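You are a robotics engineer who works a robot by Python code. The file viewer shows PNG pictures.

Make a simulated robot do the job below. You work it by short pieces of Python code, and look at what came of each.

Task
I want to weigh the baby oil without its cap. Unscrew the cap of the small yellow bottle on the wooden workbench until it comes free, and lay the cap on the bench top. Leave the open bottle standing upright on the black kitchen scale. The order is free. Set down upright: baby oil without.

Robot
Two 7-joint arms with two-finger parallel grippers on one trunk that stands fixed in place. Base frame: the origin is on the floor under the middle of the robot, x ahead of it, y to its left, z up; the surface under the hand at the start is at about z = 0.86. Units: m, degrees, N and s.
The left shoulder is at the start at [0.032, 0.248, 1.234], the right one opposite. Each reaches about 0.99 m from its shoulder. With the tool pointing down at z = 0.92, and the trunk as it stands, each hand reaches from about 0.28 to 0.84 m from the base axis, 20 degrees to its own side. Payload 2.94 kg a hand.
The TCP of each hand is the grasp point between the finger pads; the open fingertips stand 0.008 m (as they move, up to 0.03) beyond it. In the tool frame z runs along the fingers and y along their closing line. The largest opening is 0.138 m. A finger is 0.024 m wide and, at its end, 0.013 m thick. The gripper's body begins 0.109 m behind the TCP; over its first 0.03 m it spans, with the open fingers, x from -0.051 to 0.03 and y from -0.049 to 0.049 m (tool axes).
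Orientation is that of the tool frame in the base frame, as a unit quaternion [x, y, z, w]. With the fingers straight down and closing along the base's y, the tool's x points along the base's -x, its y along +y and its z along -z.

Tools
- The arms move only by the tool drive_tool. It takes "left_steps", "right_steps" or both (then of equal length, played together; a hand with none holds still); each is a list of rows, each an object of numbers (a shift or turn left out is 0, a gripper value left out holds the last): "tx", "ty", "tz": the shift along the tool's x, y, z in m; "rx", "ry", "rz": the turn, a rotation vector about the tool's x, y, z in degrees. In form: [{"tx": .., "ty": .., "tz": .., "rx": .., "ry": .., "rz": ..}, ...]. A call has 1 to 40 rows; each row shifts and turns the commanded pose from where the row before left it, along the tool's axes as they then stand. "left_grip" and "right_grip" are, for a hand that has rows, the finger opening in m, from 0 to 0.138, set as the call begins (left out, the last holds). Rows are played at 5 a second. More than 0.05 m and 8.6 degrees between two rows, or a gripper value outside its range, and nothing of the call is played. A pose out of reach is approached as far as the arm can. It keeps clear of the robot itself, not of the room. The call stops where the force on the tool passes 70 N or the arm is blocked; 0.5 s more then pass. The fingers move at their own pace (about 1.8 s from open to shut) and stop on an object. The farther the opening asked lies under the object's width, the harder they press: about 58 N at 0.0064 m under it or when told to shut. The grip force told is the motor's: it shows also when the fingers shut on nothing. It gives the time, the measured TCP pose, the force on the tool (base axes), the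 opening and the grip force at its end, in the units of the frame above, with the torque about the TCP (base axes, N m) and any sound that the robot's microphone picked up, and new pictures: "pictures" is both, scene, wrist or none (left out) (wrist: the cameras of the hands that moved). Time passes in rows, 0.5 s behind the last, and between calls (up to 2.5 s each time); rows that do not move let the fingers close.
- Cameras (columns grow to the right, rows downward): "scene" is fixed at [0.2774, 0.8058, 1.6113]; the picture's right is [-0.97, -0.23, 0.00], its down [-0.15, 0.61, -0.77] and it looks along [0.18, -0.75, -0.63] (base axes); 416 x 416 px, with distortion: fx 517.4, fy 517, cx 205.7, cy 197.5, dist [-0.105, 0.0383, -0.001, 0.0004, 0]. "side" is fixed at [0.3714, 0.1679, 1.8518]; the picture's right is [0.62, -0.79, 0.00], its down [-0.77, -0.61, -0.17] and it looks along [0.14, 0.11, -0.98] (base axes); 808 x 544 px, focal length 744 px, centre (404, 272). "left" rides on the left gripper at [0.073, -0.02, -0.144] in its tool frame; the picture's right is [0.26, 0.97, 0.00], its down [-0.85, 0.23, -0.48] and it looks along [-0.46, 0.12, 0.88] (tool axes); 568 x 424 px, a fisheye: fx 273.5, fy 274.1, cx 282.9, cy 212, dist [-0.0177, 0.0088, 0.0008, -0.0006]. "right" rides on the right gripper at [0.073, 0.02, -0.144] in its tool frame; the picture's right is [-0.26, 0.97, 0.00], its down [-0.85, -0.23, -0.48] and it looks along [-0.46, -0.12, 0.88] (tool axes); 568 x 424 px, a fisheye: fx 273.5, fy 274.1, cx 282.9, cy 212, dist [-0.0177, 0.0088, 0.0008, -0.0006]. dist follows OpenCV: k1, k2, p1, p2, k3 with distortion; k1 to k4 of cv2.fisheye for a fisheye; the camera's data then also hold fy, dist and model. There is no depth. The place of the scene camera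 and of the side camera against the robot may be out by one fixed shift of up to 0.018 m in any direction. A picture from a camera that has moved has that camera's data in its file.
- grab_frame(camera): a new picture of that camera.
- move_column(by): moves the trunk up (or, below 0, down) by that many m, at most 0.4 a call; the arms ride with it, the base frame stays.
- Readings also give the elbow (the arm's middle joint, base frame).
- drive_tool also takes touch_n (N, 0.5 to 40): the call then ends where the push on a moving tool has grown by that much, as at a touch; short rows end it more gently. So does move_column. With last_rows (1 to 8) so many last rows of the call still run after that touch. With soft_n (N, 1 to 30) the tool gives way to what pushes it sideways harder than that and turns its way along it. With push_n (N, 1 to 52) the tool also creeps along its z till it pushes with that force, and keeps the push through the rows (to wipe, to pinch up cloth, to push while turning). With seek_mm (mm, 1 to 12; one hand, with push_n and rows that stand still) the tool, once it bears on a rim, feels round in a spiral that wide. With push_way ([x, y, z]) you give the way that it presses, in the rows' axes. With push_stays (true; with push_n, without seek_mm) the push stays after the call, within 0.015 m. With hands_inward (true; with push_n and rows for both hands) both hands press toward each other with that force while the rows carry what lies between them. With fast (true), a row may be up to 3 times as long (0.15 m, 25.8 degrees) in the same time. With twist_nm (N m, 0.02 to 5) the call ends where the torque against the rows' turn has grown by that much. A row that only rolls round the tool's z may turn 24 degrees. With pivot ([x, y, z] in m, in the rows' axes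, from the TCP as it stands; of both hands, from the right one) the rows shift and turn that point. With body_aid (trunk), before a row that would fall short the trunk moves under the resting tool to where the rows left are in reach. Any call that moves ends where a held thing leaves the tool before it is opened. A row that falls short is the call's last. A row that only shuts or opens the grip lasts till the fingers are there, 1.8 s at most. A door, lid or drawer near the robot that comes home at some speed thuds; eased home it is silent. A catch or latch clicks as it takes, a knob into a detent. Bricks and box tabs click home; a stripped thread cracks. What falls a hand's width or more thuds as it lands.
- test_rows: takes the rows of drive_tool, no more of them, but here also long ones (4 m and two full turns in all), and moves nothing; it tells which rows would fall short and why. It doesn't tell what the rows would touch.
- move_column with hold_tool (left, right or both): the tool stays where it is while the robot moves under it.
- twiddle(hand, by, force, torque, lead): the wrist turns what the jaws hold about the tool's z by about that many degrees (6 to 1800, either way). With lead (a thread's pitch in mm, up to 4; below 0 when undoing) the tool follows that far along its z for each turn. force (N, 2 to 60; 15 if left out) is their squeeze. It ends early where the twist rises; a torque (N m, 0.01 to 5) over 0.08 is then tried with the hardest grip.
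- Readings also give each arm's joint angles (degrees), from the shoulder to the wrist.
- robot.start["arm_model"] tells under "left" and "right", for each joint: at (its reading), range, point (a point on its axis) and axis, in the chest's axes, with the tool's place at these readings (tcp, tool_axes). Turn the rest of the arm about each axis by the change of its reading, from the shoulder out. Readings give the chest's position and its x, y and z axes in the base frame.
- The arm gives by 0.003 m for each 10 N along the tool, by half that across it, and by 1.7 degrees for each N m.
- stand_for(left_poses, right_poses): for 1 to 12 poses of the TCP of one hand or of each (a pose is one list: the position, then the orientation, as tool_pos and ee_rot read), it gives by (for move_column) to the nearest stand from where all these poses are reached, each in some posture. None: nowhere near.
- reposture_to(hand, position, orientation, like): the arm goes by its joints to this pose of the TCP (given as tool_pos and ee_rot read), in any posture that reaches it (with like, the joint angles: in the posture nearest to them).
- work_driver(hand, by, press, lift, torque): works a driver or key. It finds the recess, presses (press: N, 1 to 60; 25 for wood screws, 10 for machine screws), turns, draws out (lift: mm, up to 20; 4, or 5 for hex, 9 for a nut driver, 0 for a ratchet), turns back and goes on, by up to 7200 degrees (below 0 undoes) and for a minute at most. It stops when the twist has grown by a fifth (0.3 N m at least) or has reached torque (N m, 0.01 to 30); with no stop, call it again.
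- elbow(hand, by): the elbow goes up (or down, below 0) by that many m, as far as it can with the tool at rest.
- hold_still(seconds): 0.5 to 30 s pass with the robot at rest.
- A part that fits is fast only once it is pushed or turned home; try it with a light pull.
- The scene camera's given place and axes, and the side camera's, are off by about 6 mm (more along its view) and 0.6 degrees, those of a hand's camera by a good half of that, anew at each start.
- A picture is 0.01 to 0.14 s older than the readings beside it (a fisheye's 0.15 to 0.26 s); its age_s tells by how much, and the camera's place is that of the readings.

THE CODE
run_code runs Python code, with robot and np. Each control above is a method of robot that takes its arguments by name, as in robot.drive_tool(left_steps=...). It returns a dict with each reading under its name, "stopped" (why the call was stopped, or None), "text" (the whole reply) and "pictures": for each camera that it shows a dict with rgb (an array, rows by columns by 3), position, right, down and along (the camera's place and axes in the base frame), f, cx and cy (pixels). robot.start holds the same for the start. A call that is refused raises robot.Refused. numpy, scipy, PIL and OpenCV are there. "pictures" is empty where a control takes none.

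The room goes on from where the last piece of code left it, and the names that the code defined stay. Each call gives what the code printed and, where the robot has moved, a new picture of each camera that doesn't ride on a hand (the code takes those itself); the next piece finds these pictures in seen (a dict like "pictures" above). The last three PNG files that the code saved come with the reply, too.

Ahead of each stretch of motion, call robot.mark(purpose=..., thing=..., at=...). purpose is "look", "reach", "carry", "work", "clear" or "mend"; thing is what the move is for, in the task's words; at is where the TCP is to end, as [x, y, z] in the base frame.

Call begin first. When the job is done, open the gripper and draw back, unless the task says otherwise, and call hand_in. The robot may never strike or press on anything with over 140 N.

Request:
begin()

```text
The code runs in /workdir/runs/start0.
time: 0.0
left_tool_pos: [0.4855, 0.5143, 1.249]
left_ee_rot: [0.0, 1.0, 0.0, 0.0]
left_force: [-0.4, -1.0, 0.7]
left_wrist_torque: [0.0, -0.03, -0.03]
left_gripper_width: 0.1377
left_grasp_force: 0.1
left_joint angles: [-20.5, 131.3, 33.7, 90.8, 128.9, -92.6, 16.3]
left_elbow: [0.1279, 0.5241, 1.4714]
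right_tool_pos: [0.5104, 0.0063, 1.2169]
right_ee_rot: [0.0, 1.0, 0.001, -0.001]
right_force: [0.3, 0.4, 0.5]
right_wrist_torque: [0.0, -0.02, -0.01]
right_gripper_width: 0.1379
right_grasp_force: 0.1
right_joint angles: [112.1, 41.0, -76.2, 79.9, -67.2, 98.2, -115.5]
right_elbow: [0.3968, -0.3179, 1.4147]
trunk travel left (down, up): [-0.404, 0.33]
chest position: [0.0192, 0.0007, 1.234]
chest axes: [[0.9985, -0.0002, -0.0546], [0.0002, 1.0, -0.0003], [0.0546, 0.0003, 0.9985]]
at 0 s; pictures: scene, side
```

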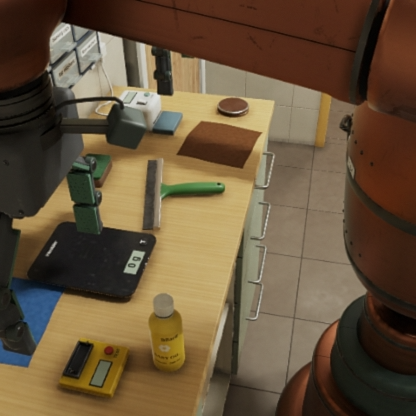

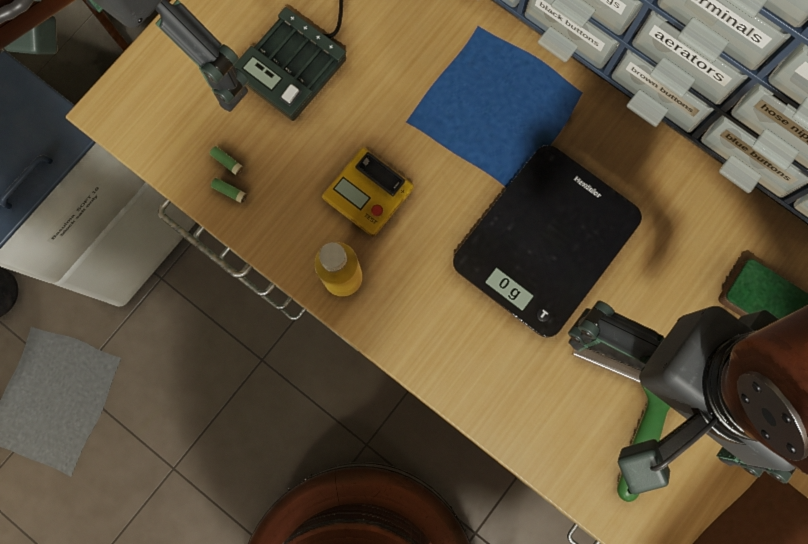

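```python
from PIL import Image
import json
print(robot.start.keys())
print(robot.start['arm_model'])
for k,v in robot.start['pictures'].items():
    print(k,{a:(b if a!='rgb' else b.shape) for a,b in v.items()})
P={}
for c in ['scene','side','left','right']:
    r=robot.grab_frame(camera=c)
    P[c]=r['pictures'][c]
    print(c,{a:(b if a!='rgb' else b.shape) for a,b in P[c].items()})
Image.fromarray(P['scene']['rgb']).resize((1248,1248),Image.LANCZOS).save('scene0.png')
Image.fromarray(P['left']['rgb']).resize((1136,848),Image.LANCZOS).save('left0.png')
Image.fromarray(P['right']['rgb']).resize((1136,848),Image.LANCZOS).save('right0.png')
```

```text
dict_keys(['stopped', 'text', 'time', 'left_tool_pos', 'left_ee_rot', 'left_force', 'left_wrist_torque', 'left_gripper_width', 'left_grasp_force', 'left_joint angles', 'left_elbow', 'right_tool_pos', 'right_ee_rot', 'right_force', 'right_wrist_torque', 'right_gripper_width', 'right_grasp_force', 'right_joint angles', 'right_elbow', 'trunk travel left (down, up)', 'chest position', 'chest axes', 'pictures', 'arm_model'])
{'left': {'at': [-20.53, 131.27, 33.68, 90.82, 128.87, -92.64, 16.33], 'range': [[-66.0, 170.0], [-23.0, 147.0], [-147.0, 147.0], [2.0, 144.0], [-164.0, 164.0], [-115.0, 115.0], [-172.0, 172.0]], 'point': [[0.0196, 0.1746, 0.0002], [0.012, 0.2481, 0.0015], [0.028, 0.3334, 0.0729], [0.0958, 0.5237, 0.2427], [0.2063, 0.5166, 0.2738], [0.4491, 0.5134, 0.2979], [0.4521, 0.5134, 0.243]], 'axis': [[0.0001, -0.9553, -0.2958], [0.9366, 0.1038, -0.3347], [-0.1429, -0.759, -0.6352], [0.2532, 0.5924, -0.7649], [-0.9547, 0.2809, -0.0984], [-0.2808, -0.9596, -0.0157], [-0.0547, -0.0003, 0.9985]], 'slides': [False, False, False, False, False, False, False], 'tcp': [0.4631, 0.5135, 0.0413], 'tool_axes': [[-0.9985, 0.0, -0.0547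], [0.0, 1.0, 0.0003], [0.0547, 0.0003, -0.9985]]}, 'right': {'at': [112.12, 41.04, -76.22, 79.91, -67.17, 98.18, -115.54], 'range': [[-66.0, 170.0], [-23.0, 147.0], [-147.0, 147.0], [2.0, 144.0], [-164.0, 164.0], [-115.0, 115.0], [-172.0, 172.0]], 'point': [[0.0196, -0.1753, 0.0001], [0.0399, -0.2404, 0.0288], [0.135, -0.2723, 0.0792], [0.3657, -0.3166, 0.1996], [0.4369, -0.2321, 0.2316], [0.4762, 0.006, 0.2678], [0.4791, 0.0061, 0.2129]], 'axis': [[-0.0001, -0.9554, 0.2952], [0.3768, -0.2735, -0.885], [0.8472, -0.2846, 0.4487], [-0.4552, 0.0468, 0.8892], [0.4183, 0.8928, 0.1671], [-0.9011, 0.4311, -0.0475], [0.0538, 0.0023, -0.9986]], 'slides': [False, False, False, False, False, False, False], 'tcp': [0.49, 0.0066, 0.0111], 'tool_axes': [[-0.9986, -0.0001, -0.0538], [-0.0002, 1.0, 0.0023], [0.0538, 0.0023, -0.9986]]}}
scene {'position': array([0.2774, 0.8058, 1.6113]), 'right': array([-0.9721, -0.2347,  0.    ]), 'down': array([-0.1484,  0.6145, -0.7748]), 'along': array([ 0.1819, -0.7532, -0.6322]), 'f': 517.4, 'cx': 205.7, 'cy': 197.5, 'fy': 517.0, 'dist': array([-0.105 ,  0.0383, -0.001 ,  0.0004,  0.    ]), 'model': 'radial', 'age_s': 0.065, 'rgb': (416, 416, 3)}
right {'position': array([0.4373, 0.0265, 1.3614]), 'right': array([2.608e-01, 9.653e-01, 7.000e-04]), 'down': array([ 0.8499, -0.2299,  0.474 ]), 'along': array([ 0.4579, -0.123 , -0.8804]), 'f': 273.5, 'cx': 282.9, 'cy': 212.0, 'fy': 274.1, 'dist': array([-0.0177,  0.0088,  0.0008, -0.0006]), 'model': 'fisheye', 'age_s': 0.232, 'rgb': (424, 568, 3)}
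left {'position': array([0.4127, 0.495 , 1.3944]), 'right': array([-2.608e-01,  9.654e-01, -1.000e-04]), 'down': array([0.8493, 0.2295, 0.4753]), 'along': array([ 0.459 ,  0.1238, -0.8798]), 'f': 273.5, 'cx': 282.9, 'cy': 212.0, 'fy': 274.1, 'dist': array([-0.0177,  0.0088,  0.0008, -0.0006]), 'model': 'fisheye', 'age_s': 0.244, 'rgb': (424, 568, 3)}
side {'position': array([0.3714, 0.1679, 1.8518]), 'right': array([ 0.6192, -0.7852,  0.    ]), 'down': array([-0.7731, -0.6097, -0.1749]), 'along': array([ 0.1373,  0.1083, -0.9846]), 'f': 743.7, 'cx': 404.0, 'cy': 272.0, 'age_s': 0.037, 'rgb': (544, 808, 3)}
scene {'position': array([0.2774, 0.8058, 1.6113]), 'right': array([-0.9721, -0.2347,  0.    ]), 'down': array([-0.1484,  0.6145, -0.7748]), 'along': array([ 0.1819, -0.7532, -0.6322]), 'f': 517.4, 'cx': 205.7, 'cy': 197.5, 'fy': 517.0, 'dist': array([-0.105 ,  0.0383, -0.001 ,  0.0004,  0.    ]), 'model': 'radial', 'age_s': 0.065, 'rgb': (416, 416, 3)}
side {'position': array([0.3714, 0.1679, 1.8518]), 'right': array([ 0.6192, -0.7852,  0.    ]), 'down': array([-0.7731, -0.6097, -0.1749]), 'along': array([ 0.1373,  0.1083, -0.9846]), 'f': 743.7, 'cx': 404.0, 'cy': 272.0, 'age_s': 0.037, 'rgb': (544, 808, 3)}
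left {'position': array([0.4127, 0.495 , 1.3944]), 'right': array([-2.608e-01,  9.654e-01, -1.000e-04]), 'down': array([0.8493, 0.2295, 0.4753]), 'along': array([ 0.459 ,  0.1238, -0.8798]), 'f': 273.5, 'cx': 282.9, 'cy': 212.0, 'fy': 274.1, 'dist': array([-0.0177,  0.0088,  0.0008, -0.0006]), 'model': 'fisheye', 'age_s': 0.244, 'rgb': (424, 568, 3)}
right {'position': array([0.4373, 0.0265, 1.3614]), 'right': array([2.608e-01, 9.653e-01, 7.000e-04]), 'down': array([ 0.8499, -0.2299,  0.474 ]), 'along': array([ 0.4579, -0.123 , -0.8804]), 'f': 273.5, 'cx': 282.9, 'cy': 212.0, 'fy': 274.1, 'dist': array([-0.0177,  0.0088,  0.0008, -0.0006]), 'model': 'fisheye', 'age_s': 0.232, 'rgb': (424, 568, 3)}
at 0 s; pictures: scene0.png, left0.png, right0.png
```

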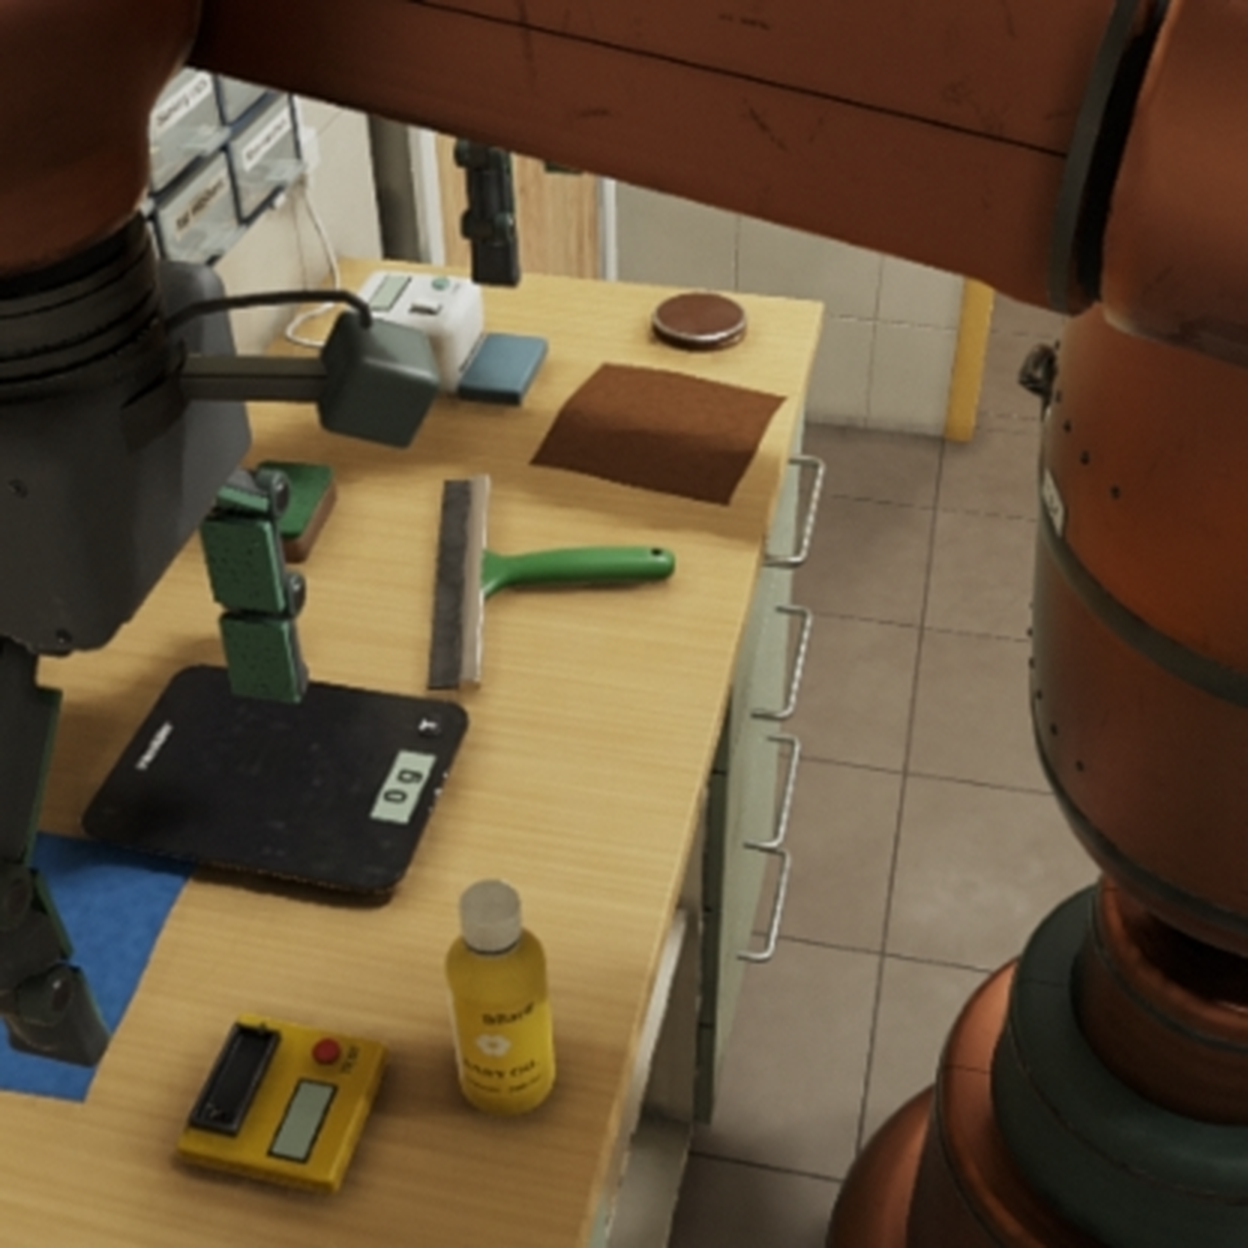

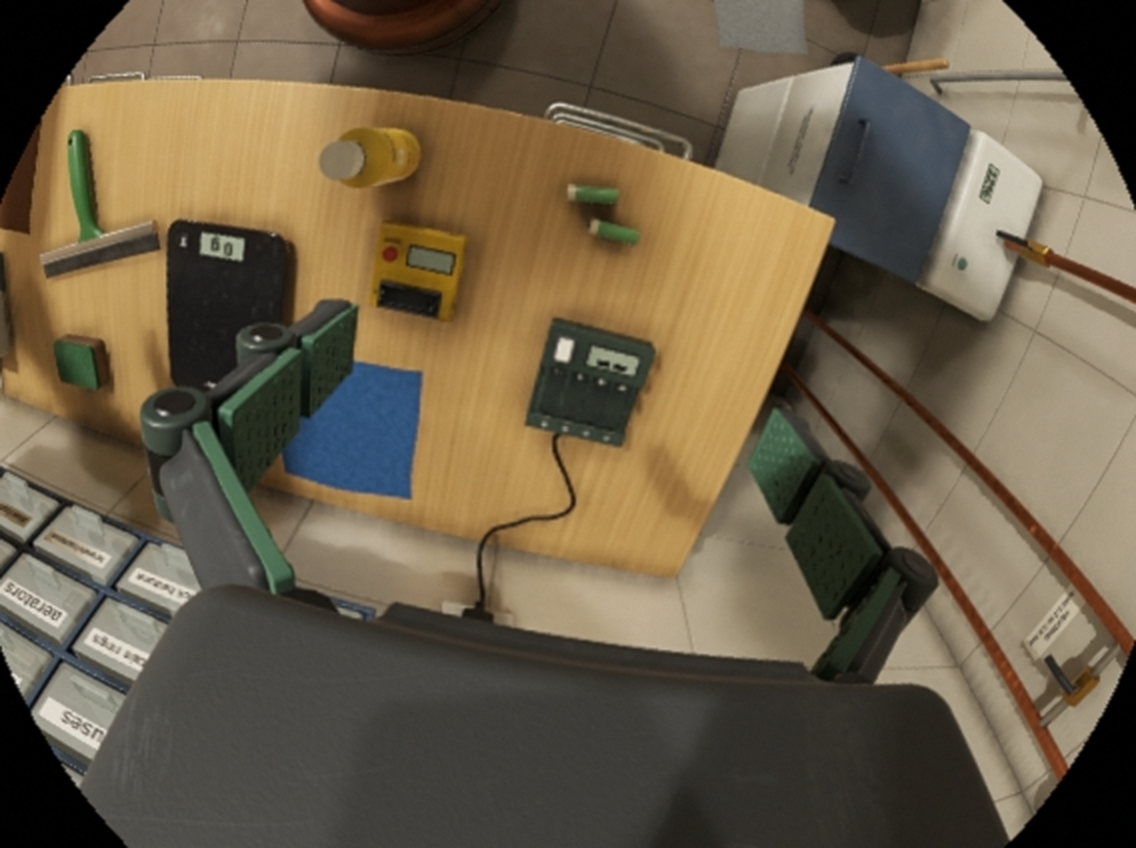

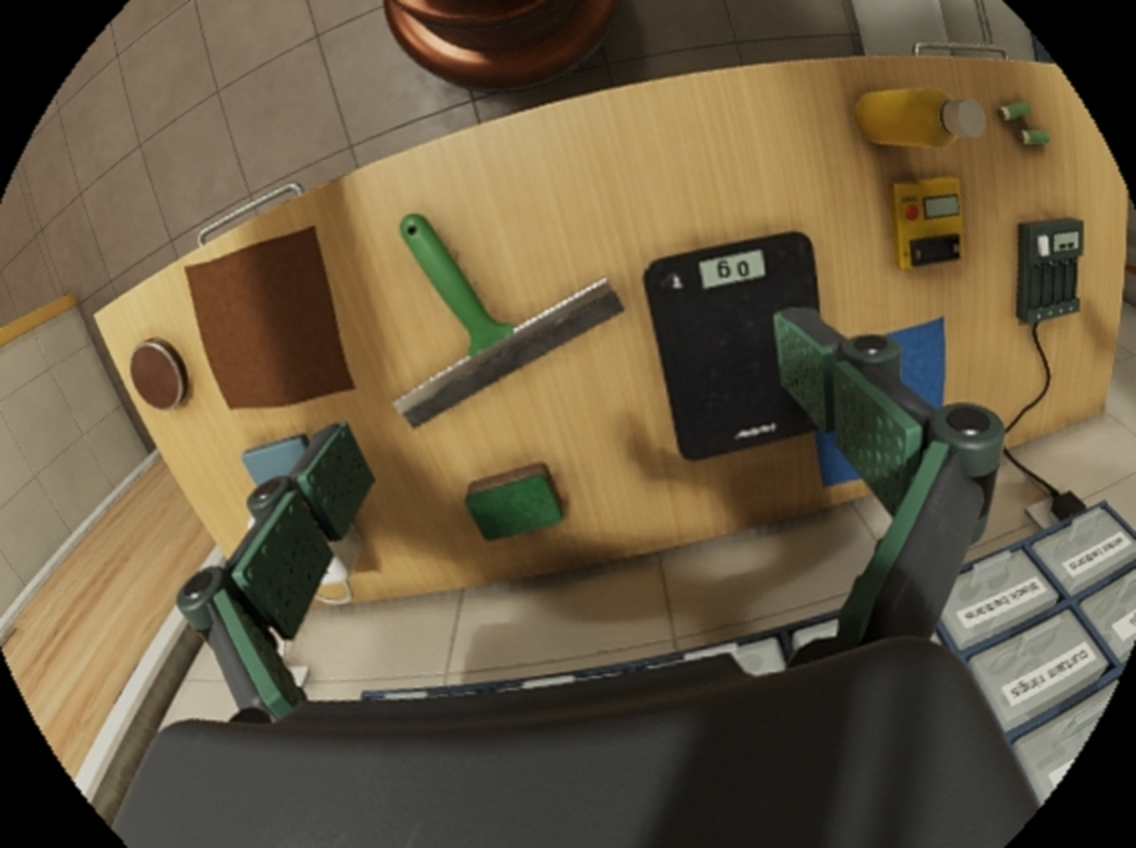

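```python
import cv2
from scipy.spatial.transform import Rotation as R, Slerp
from PIL import ImageDraw
def KD(c):
    K=np.array([[c['f'],0,c['cx']],[0,c.get('fy',c['f']),c['cy']],[0,0,1.]])
    return K,np.array(c.get('dist',np.zeros(5)),float)
def ray(c,u,v):
    K,D=KD(c); p=np.array([[[u,v]]],float)
    if c.get('model')=='fisheye': q=cv2.fisheye.undistortPoints(p,K,D)
    else: q=cv2.undistortPoints(p,K,D)
    x,y=q.ravel(); d=x*np.array(c['right'])+y*np.array(c['down'])+np.array(c['along'])
    return np.array(c['position'],float),d/np.linalg.norm(d)
def proj(c,X):
    X=np.atleast_2d(np.array(X,float))-c['position']
    Y=np.stack([X@c['right'],X@c['down'],X@c['along']],1)
    K,D=KD(c)
    if c.get('model')=='fisheye': q,_=cv2.fisheye.projectPoints(Y[:,None,:],np.zeros(3),np.zeros(3),K,D)
    else: q,_=cv2.projectPoints(Y,np.zeros(3),np.zeros(3),K,D)
    return q.reshape(-1,2)
def onz(c,u,v,z):
    o,d=ray(c,u,v); return o+d*(z-o[2])/d[2]
def tri(obs):
    A=np.zeros((3,3));b=np.zeros(3);rs=[]
    for c,u,v in obs:
        o,d=ray(c,u,v);M=np.eye(3)-np.outer(d,d);A+=M;b+=M@o;rs.append((o,M))
    X=np.linalg.solve(A,b)
    return X,[np.round(M@(X-o),4) for o,M in rs]
def crop(c,box,s,step=10):
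    im=Image.fromarray(c['rgb']).crop(box).resize(((box[2]-box[0])*s,(box[3]-box[1])*s),Image.BICUBIC)
    d=ImageDraw.Draw(im)
    for x in range((box[0]//step+1)*step,box[2],step):
        X=(x-box[0]+.5)*s; d.line([X,0,X,8],fill='cyan'); d.text((X-8,9),str(x),fill='cyan')
    for y in range((box[1]//step+1)*step,box[3],step):
        Y=(y-box[1]+.5)*s; d.line([0,Y,8,Y],fill='cyan'); d.text((10,Y-5),str(y),fill='cyan')
    return im
def sheet(ims,name,cols=2):
    w=max(i.width for i in ims);h=max(i.height for i in ims)
    rows=(len(ims)+cols-1)//cols
    S=Image.new('RGB',(w*cols,h*rows))
    for k,i in enumerate(ims): S.paste(i,((k%cols)*w,(k//cols)*h))
    S.save(name)
sheet([crop(P['scene'],(120,285,215,380),7),crop(P['side'],(295,225,390,320),7),crop(P['left'],(140,35,235,130),7),crop(P['right'],(410,15,505,110),7)],'c.png')
Image.fromarray(P['side']['rgb']).resize((1616,1088),Image.LANCZOS).save('side0.png')
```

```text
at 0 s; pictures: c.png, side0.png
```

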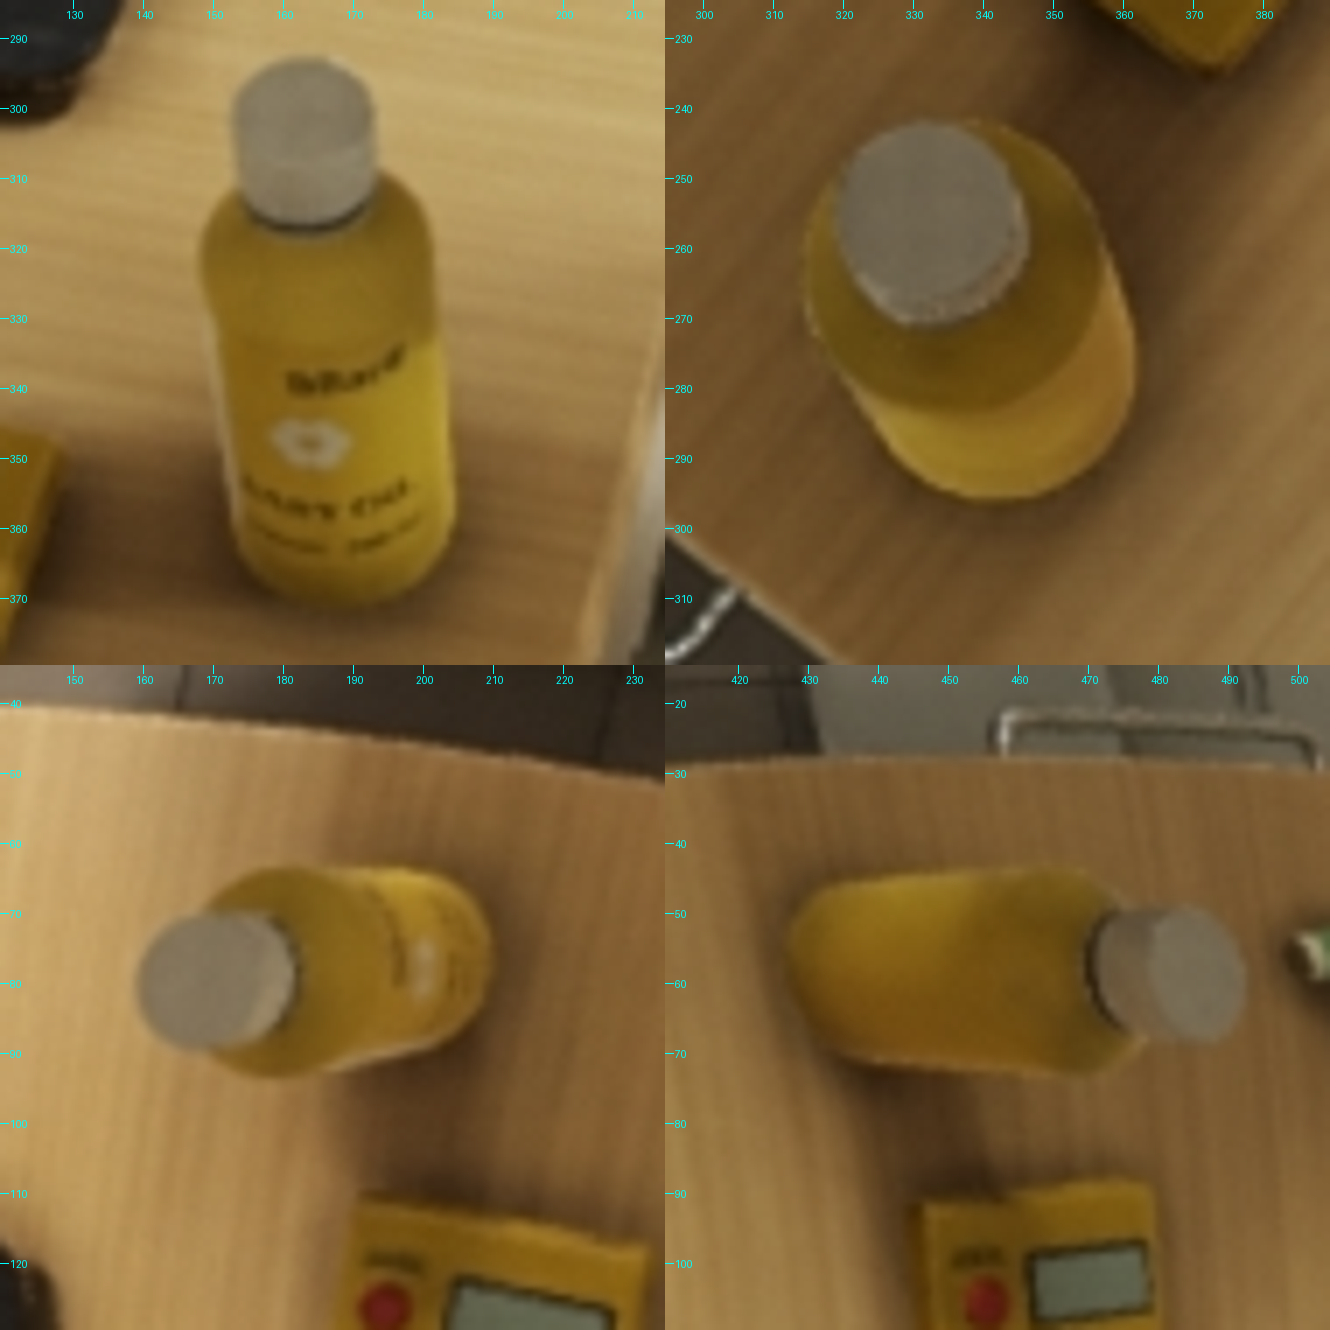

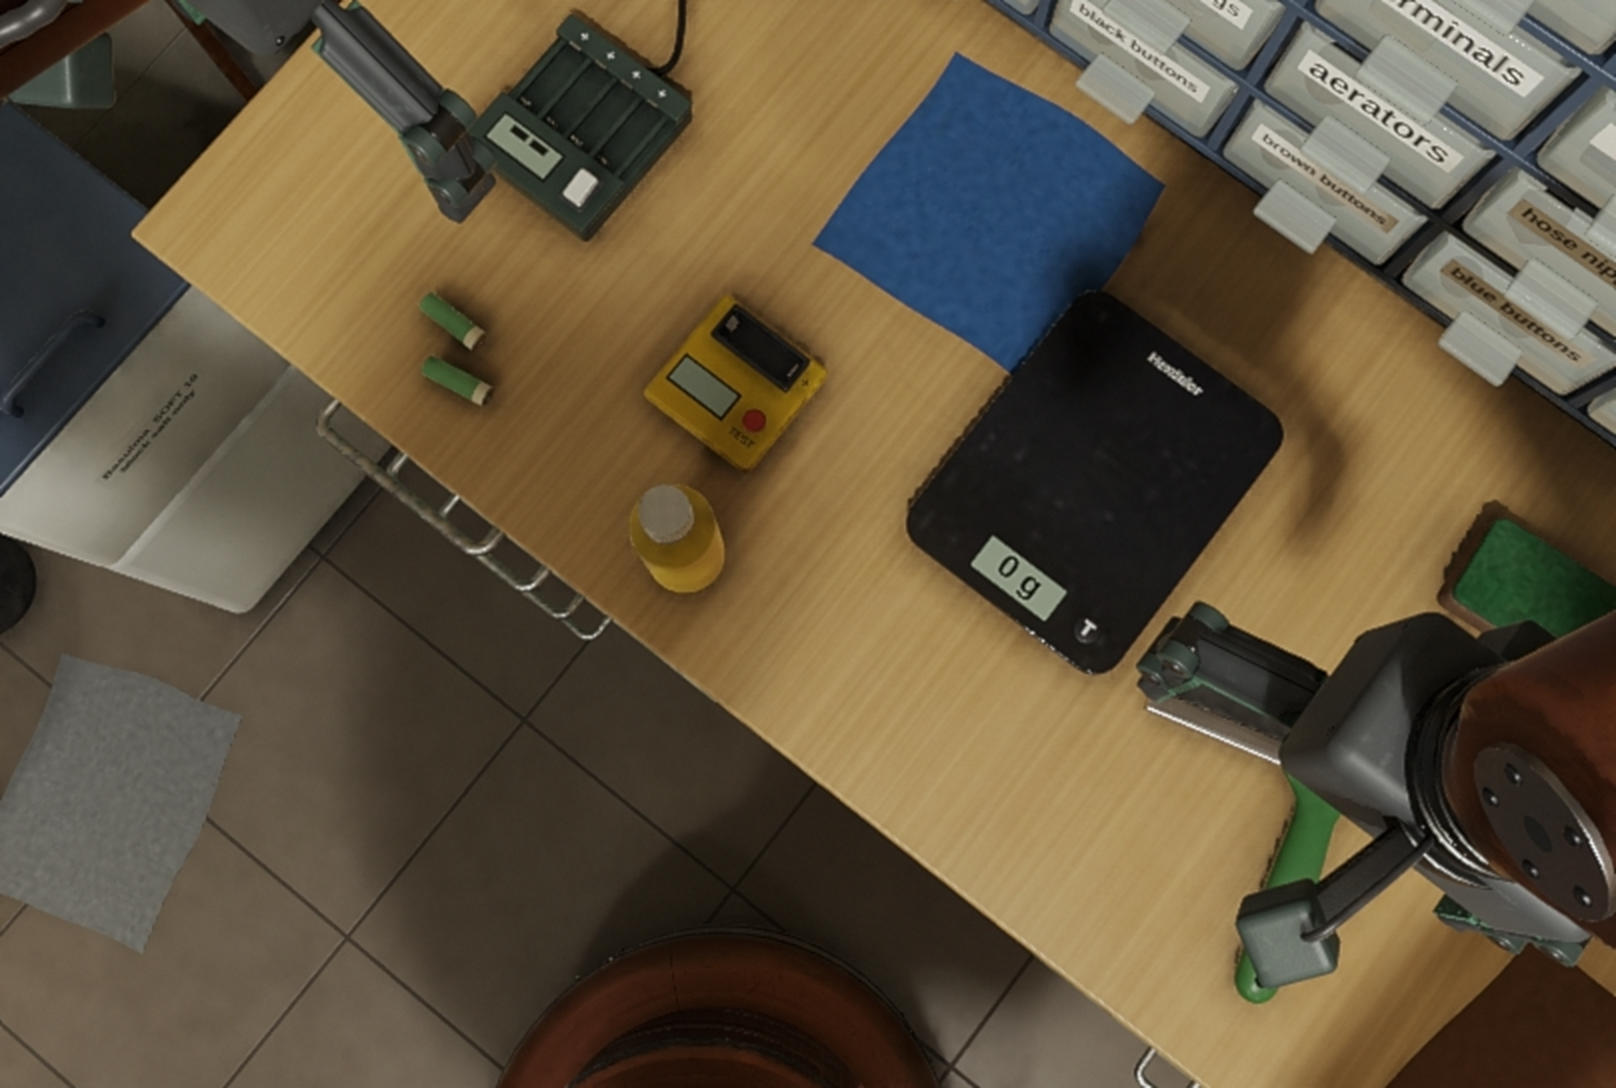

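```python
cap={'scene':(162.7,300.3),'side':(331.8,254.7),'left':(168.3,80.0),'right':(485.5,58.6)}
print(tri([(P[k],*v) for k,v in cap.items()]))
print(tri([(P[k],*cap[k]) for k in ['left','right']]))
print(tri([(P[k],*cap[k]) for k in ['scene','side']]))
sheet([crop(P['scene'],(10,205,170,405),5,20),crop(P['side'],(430,120,660,350),4,20),crop(P['left'],(70,90,250,260),5,20),crop(P['right'],(310,80,490,250),5,20)],'c.png')
```

```text
(array([0.45188399, 0.33692791, 1.00953724]), [array([-0.0041, -0.0018,  0.0002]), array([-0.0012, -0.0016, -0.0004]), array([ 0.0031,  0.0024, -0.0007]), array([0.0022, 0.001 , 0.0009])])
(array([0.44921691, 0.33450448, 1.01017161]), [array([0.0004, 0.    , 0.    ]), array([-0.0004, -0.    , -0.    ])])
(array([0.45447575, 0.338871  , 1.00966494]), [array([-0.0013, -0.0003, -0.0002]), array([0.0013, 0.0003, 0.0002])])
at 0 s; pictures: c.png
```

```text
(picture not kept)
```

```python
np.set_printoptions(precision=4,suppress=True,linewidth=160)
def s_(x,y): return (10+x/5-.5,205+y/5-.5)
def d_(x,y): return (430+(x-920)/4-.5,120+y/4-.5)
def l_(x,y): return (70+x/5-.5,90+(y-1000)/5-.5)
def r_(x,y): return (310+(x-920)/5-.5,80+(y-1000)/5-.5)
F={'cap':cap,
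'disp_far_left':dict(scene=s_(567,338),side=d_(1186,591),left=l_(259,1203),right=r_(1284,1287)),
'disp_near_left':dict(scene=s_(629,347),side=d_(1141,649),left=l_(262,1146),right=r_(1274,1224)),
'disp_near_right':dict(scene=s_(677,234),side=d_(1291,763),left=l_(152,1131),right=r_(1118,1256)),
'disp_far_right':dict(scene=s_(617,226),side=d_(1334,704),left=l_(150,1187),right=r_(1129,1322)),
'red':dict(scene=s_(493,725),side=(377,209.5),left=l_(624,1185),right=r_(1651,1131)),
'blue':dict(scene=s_(91,812),side=(406,121.5),left=l_(706,1481),right=r_(1729,1391)),
}
for n,f in F.items():
    print(n,tri([(P[k],*f[k]) for k in ['left','right']]),tri([(P[k],*f[k]) for k in ['scene','side']])[0])
for n,uv,z in [('sc nl',(449,264),.885),('sc nr',(550,341),.885),('sc fr',(645,214),.885),('sc fl',(545,140),.885),('edge',(67,117),.86),('edge',(358,350),.86),('edge',(600,543),.86),('tester',(322,196),.88),('tester',(373,234),.88),('tester',(413,186),.88),('tester',(365,147),.88),('bat',(245,199),.87),('bat',(212,182),.87),('bat',(241,170),.87),('bat',(211,150),.87),('squeegee',(575,353),.87),('sq handle',(626,498),.87),('drawer tab',(650,120),1.2)]:
    print(n,onz(P['side'],*uv,z))
def overlay(c,box,s,cen,rings):
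    im=crop(c,box,s);d=ImageDraw.Draw(im)
    a=np.linspace(0,2*np.pi,50)
    for r,z in rings:
        q=proj(c,np.stack([cen[0]+r*np.cos(a),cen[1]+r*np.sin(a),z+0*a],1))
        for u,v in q:
            x,y=(u-box[0]+.5)*s,(v-box[1]+.5)*s
            d.ellipse([x-1,y-1,x+1,y+1],fill='red')
    return im
rings=[(.015,1.010),(.015,.990),(.0255,.965),(.0255,.862)]
cen=(.4492,.3345)
sheet([overlay(P['scene'],(120,285,215,380),7,(.4558,.339),rings),overlay(P['side'],(295,225,390,320),7,(.4532,.3386),rings),overlay(P['left'],(140,35,235,130),7,cen,rings),overlay(P['right'],(410,15,505,110),7,cen,rings)],'c.png')
```

```text
cap (array([0.4492, 0.3345, 1.0102]), [array([0.0004, 0.    , 0.    ]), array([-0.0004, -0.    , -0.    ])]) [0.4545 0.3389 1.0097]
disp_far_left (array([0.5829, 0.1805, 0.8754]), [array([0.0014, 0.    , 0.0004]), array([-0.0014, -0.    , -0.0004])]) [0.5909 0.1832 0.8711]
disp_near_left (array([0.5576, 0.1802, 0.876 ]), [array([0.0017, 0.    , 0.0004]), array([-0.0017, -0.    , -0.0004])]) [0.5655 0.1831 0.8726]
disp_near_right (array([0.5579, 0.1185, 0.8765]), [array([0.0013, 0.    , 0.0003]), array([-0.0013, -0.    , -0.0003])]) [0.5663 0.1211 0.8732]
disp_far_right (array([0.584 , 0.1181, 0.8752]), [array([0.0011, 0.    , 0.0003]), array([-0.0011, -0.    , -0.0003])]) [0.5915 0.1217 0.8722]
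red (array([0.5452, 0.3514, 0.8802]), [array([0.0015, 0.    , 0.0004]), array([-0.0015, -0.    , -0.0004])]) [0.5531 0.3575 0.8745]
blue (array([0.6718, 0.4022, 0.8614]), [array([0.0021, 0.    , 0.001 ]), array([-0.0021, -0.    , -0.001 ])]) [0.6827 0.41   0.8502]
sc nl [0.5515 0.2342 0.885 ]
sc nr [0.5522 0.069  0.885 ]
sc fr [0.7679 0.0697 0.885 ]
sc fl [0.7688 0.2365 0.885 ]
edge [0.3901 0.7863 0.86  ]
edge [0.3891 0.2598 0.86  ]
edge [ 0.3892 -0.1356  0.86  ]
tester [0.5202 0.4264 0.88  ]
tester [0.5218 0.3394 0.88  ]
tester [0.6074 0.3385 0.88  ]
tester [0.6102 0.4242 0.88  ]
bat [0.4534 0.5089 0.87  ]
bat [0.4438 0.56   0.87  ]
bat [0.4814 0.5399 0.87  ]
bat [0.4776 0.5911 0.87  ]
squeegee [0.5626 0.0323 0.87  ]
sq handle [ 0.4539 -0.1267  0.87  ]
drawer tab [0.715  0.1495 1.2   ]
at 0 s; pictures: c.png
```

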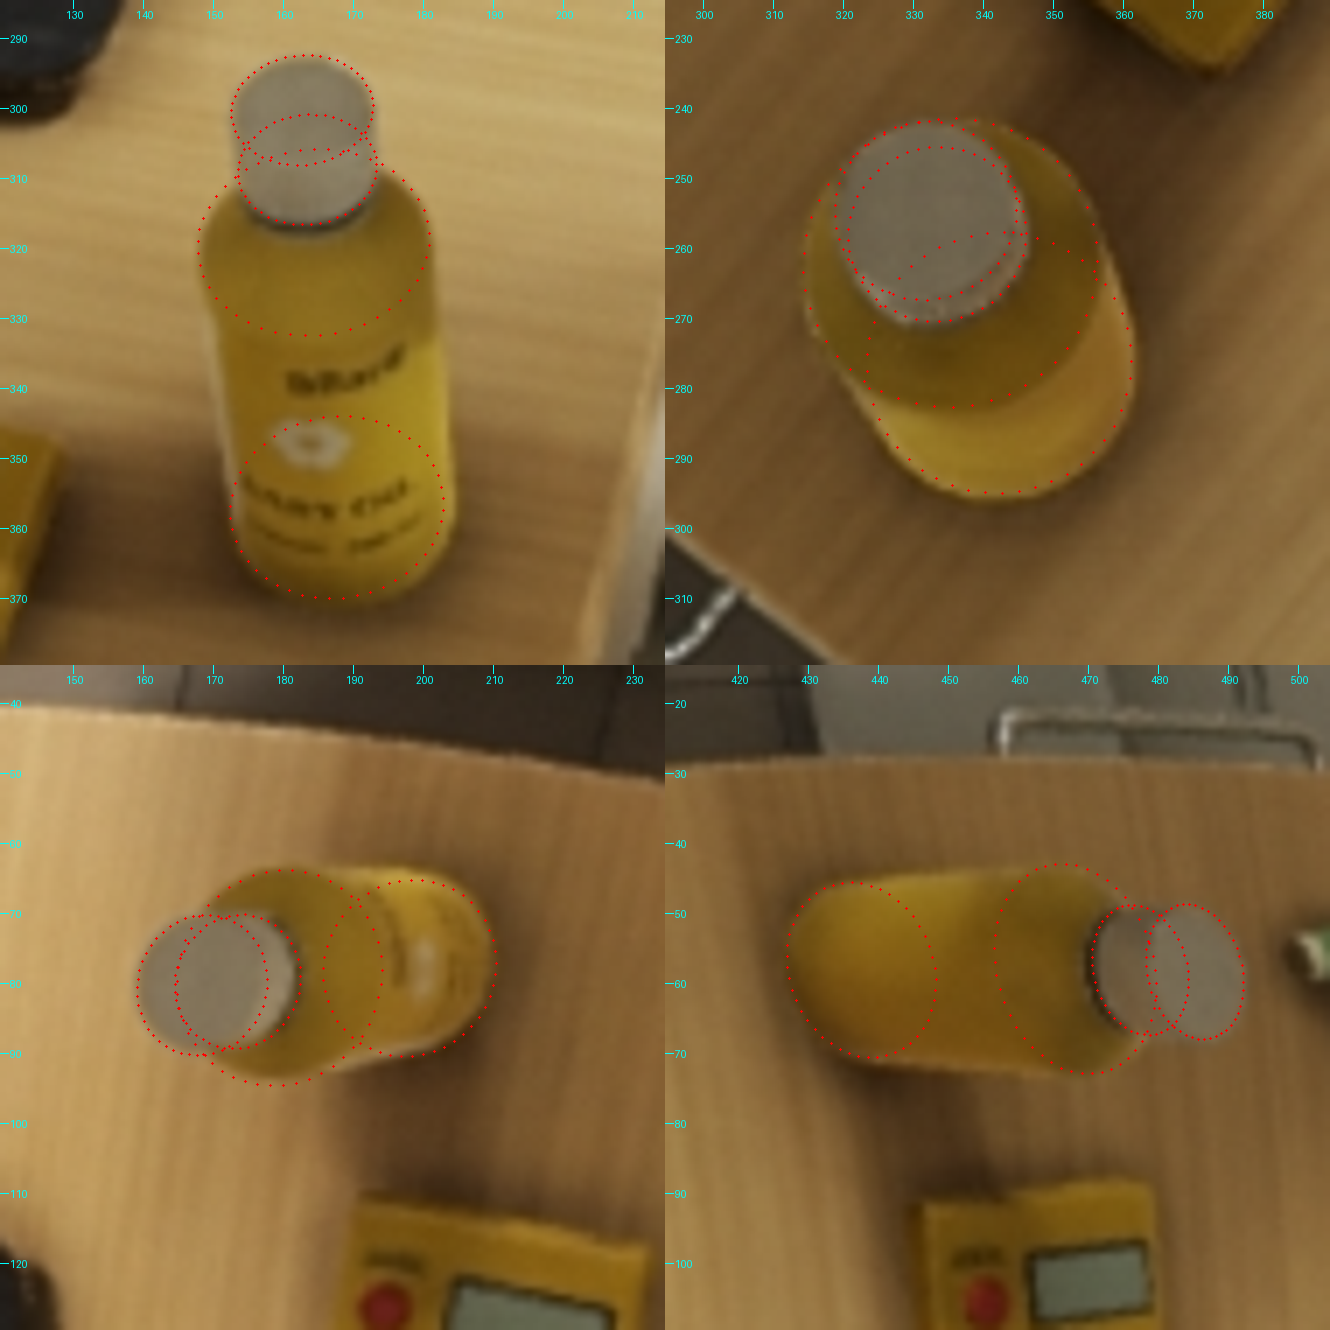

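```python
st=robot.start
def pose(r,h): return np.array(r[h+'_tool_pos'],float),R.from_quat(r[h+'_ee_rot'])
def tool_on_y(c,pr,u,v,y):
    p,Rm=pr;o,d=ray(c,u,v);o=Rm.inv().apply(o-p);d=Rm.inv().apply(d)
    return o+d*(y-o[1])/d[1]
pl=pose(st,'left');pr=pose(st,'right')
for n,xy in [('tip top',(545,1320)),('tip bottom',(533,1478)),('distal base top',(424,1410)),('distal base bottom',(424,1595)),('mid front top',(402,1436)),('mid base top',(228,1590))]:
    print(n,tool_on_y(P['left'],pl,*l_(*xy),-.0689))
for n,xy in [('hinge1',(305,1385)),('hinge2',(85,1555))]:
    o,d=ray(P['left'],*l_(*xy));o=pl[1].inv().apply(o-pl[0]);d=pl[1].inv().apply(d);print(n,o+d*(.014-o[0])/d[0])
def side_R(yaw,tilt):
    a,t=np.radians([yaw,tilt])
    z=np.array([np.cos(t)*np.cos(a),np.cos(t)*np.sin(a),-np.sin(t)]);x=np.array([np.sin(t)*np.cos(a),np.sin(t)*np.sin(a),np.cos(t)])
    return R.from_matrix(np.stack([x,np.cross(z,x),z],1))
def down_R(yaw): return R.from_euler('z',yaw,degrees=True)*R.from_quat([0,1,0,0])
def to_rows(p0,R0,ps,Rs):
    rows=[]
    for p,Rr in zip(ps,Rs):
        t=R0.inv().apply(p-p0);w=(R0.inv()*Rr).as_rotvec(degrees=True)
        rows.append(dict(tx=float(t[0]),ty=float(t[1]),tz=float(t[2]),rx=float(w[0]),ry=float(w[1]),rz=float(w[2])));p0,R0=p,Rr
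    return rows
def ease(n,k=.25):
    t=(np.arange(n)+.5)/n;v=np.minimum(1,np.minimum(t,1-t)/k);s=np.cumsum(v);return s/s[-1]
def bez(pts,s):
    from math import comb
    n=len(pts)-1
    return np.array([sum(comb(n,i)*(1-u)**(n-i)*u**i*np.array(p,float) for i,p in enumerate(pts)) for u in s])
def path(pr0,pts,R1,n):
    s=ease(n);ps=bez([pr0[0]]+list(pts),s);Rs=Slerp([0,1],R.concatenate([pr0[1],R1]))(np.clip(s,0,1))
    return ps,[Rs[i] for i in range(n)]
def rows_for(pr0,pts,R1,n): return to_rows(*pr0,*path(pr0,pts,R1,n))
def mx(rows): return max(np.linalg.norm([r['tx'],r['ty'],r['tz']]) for r in rows),max(np.linalg.norm([r['rx'],r['ry'],r['rz']]) for r in rows)
B=np.array([.450,.335,.92])
for yaw in [45,60,75]:
    Rg=side_R(yaw,18);zt=Rg.apply([0,0,1])
    pre=B-.085*zt
    rr=rows_for(pr,[pre-.10*zt+[0.03,0,.05],pre],Rg,26)
    ll=rows_for(pl,[[.45,.345,1.2],[.45,.335,1.11]],down_R(0),26)
    print(yaw,mx(rr),mx(ll),robot.test_rows(left_steps=ll,right_steps=rr)['text'])
```

```text
tip top [ 0.016  -0.0689  0.0059]
tip bottom [-0.0063 -0.0689  0.0082]
distal base top [ 0.0177 -0.0689 -0.0297]
distal base bottom [-0.0046 -0.0689 -0.0272]
mid front top [ 0.0169 -0.0689 -0.0348]
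mid base top [ 0.0177 -0.0689 -0.0674]
hinge1 [ 0.014  -0.0867 -0.0225]
hinge2 [ 0.014  -0.0868 -0.063 ]
45 (np.float64(0.028470679258962225), np.float64(7.361763594831103)) (np.float64(0.015970437129066505), np.float64(0.0)) every row is in reach
60 (np.float64(0.02596827122580157), np.float64(6.765054767263359)) (np.float64(0.015970437129066505), np.float64(0.0)) every row is in reach
75 (np.float64(0.02407282506928362), np.float64(6.18685751017571)) (np.float64(0.015970437129066505), np.float64(0.0)) every row is in reach
at 0 s; pictures: scene, side
```

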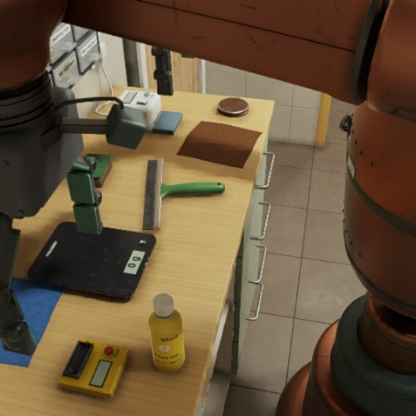

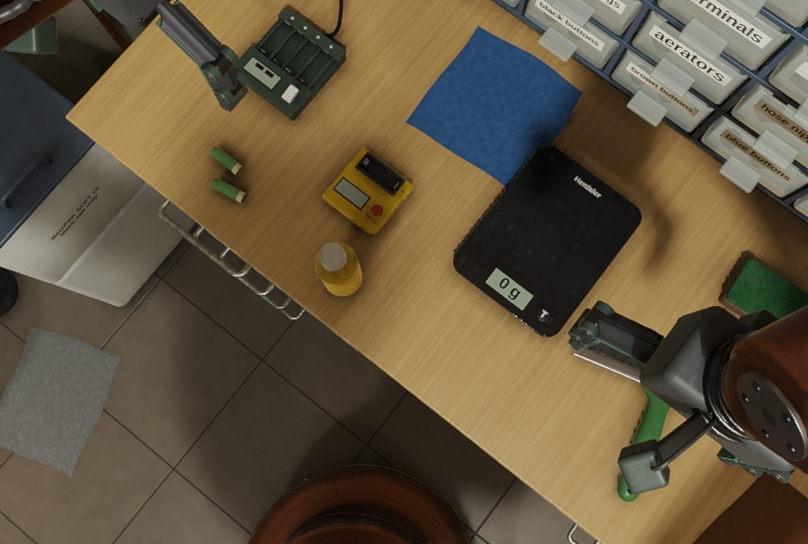

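```python
def avg(cam,n=4):
    cs=[robot.grab_frame(camera=cam)['pictures'][cam] for _ in range(n)]
    c=dict(cs[-1]);c['rgb']=np.mean([k['rgb'] for k in cs],0).astype(np.uint8);return c
def bright(c,g=.7):
    c=dict(c);c['rgb']=(255*(c['rgb']/255.)**g).astype(np.uint8);return c
L0=avg('left');R0=avg('right')
sheet([crop(bright(L0),(85,140,205,260),7),crop(bright(L0),(350,195,470,315),7),crop(bright(R0),(85,205,205,325),7),crop(bright(R0),(370,145,490,265),7)],'c.png')
```

```text
at 0 s; pictures: c.png
```

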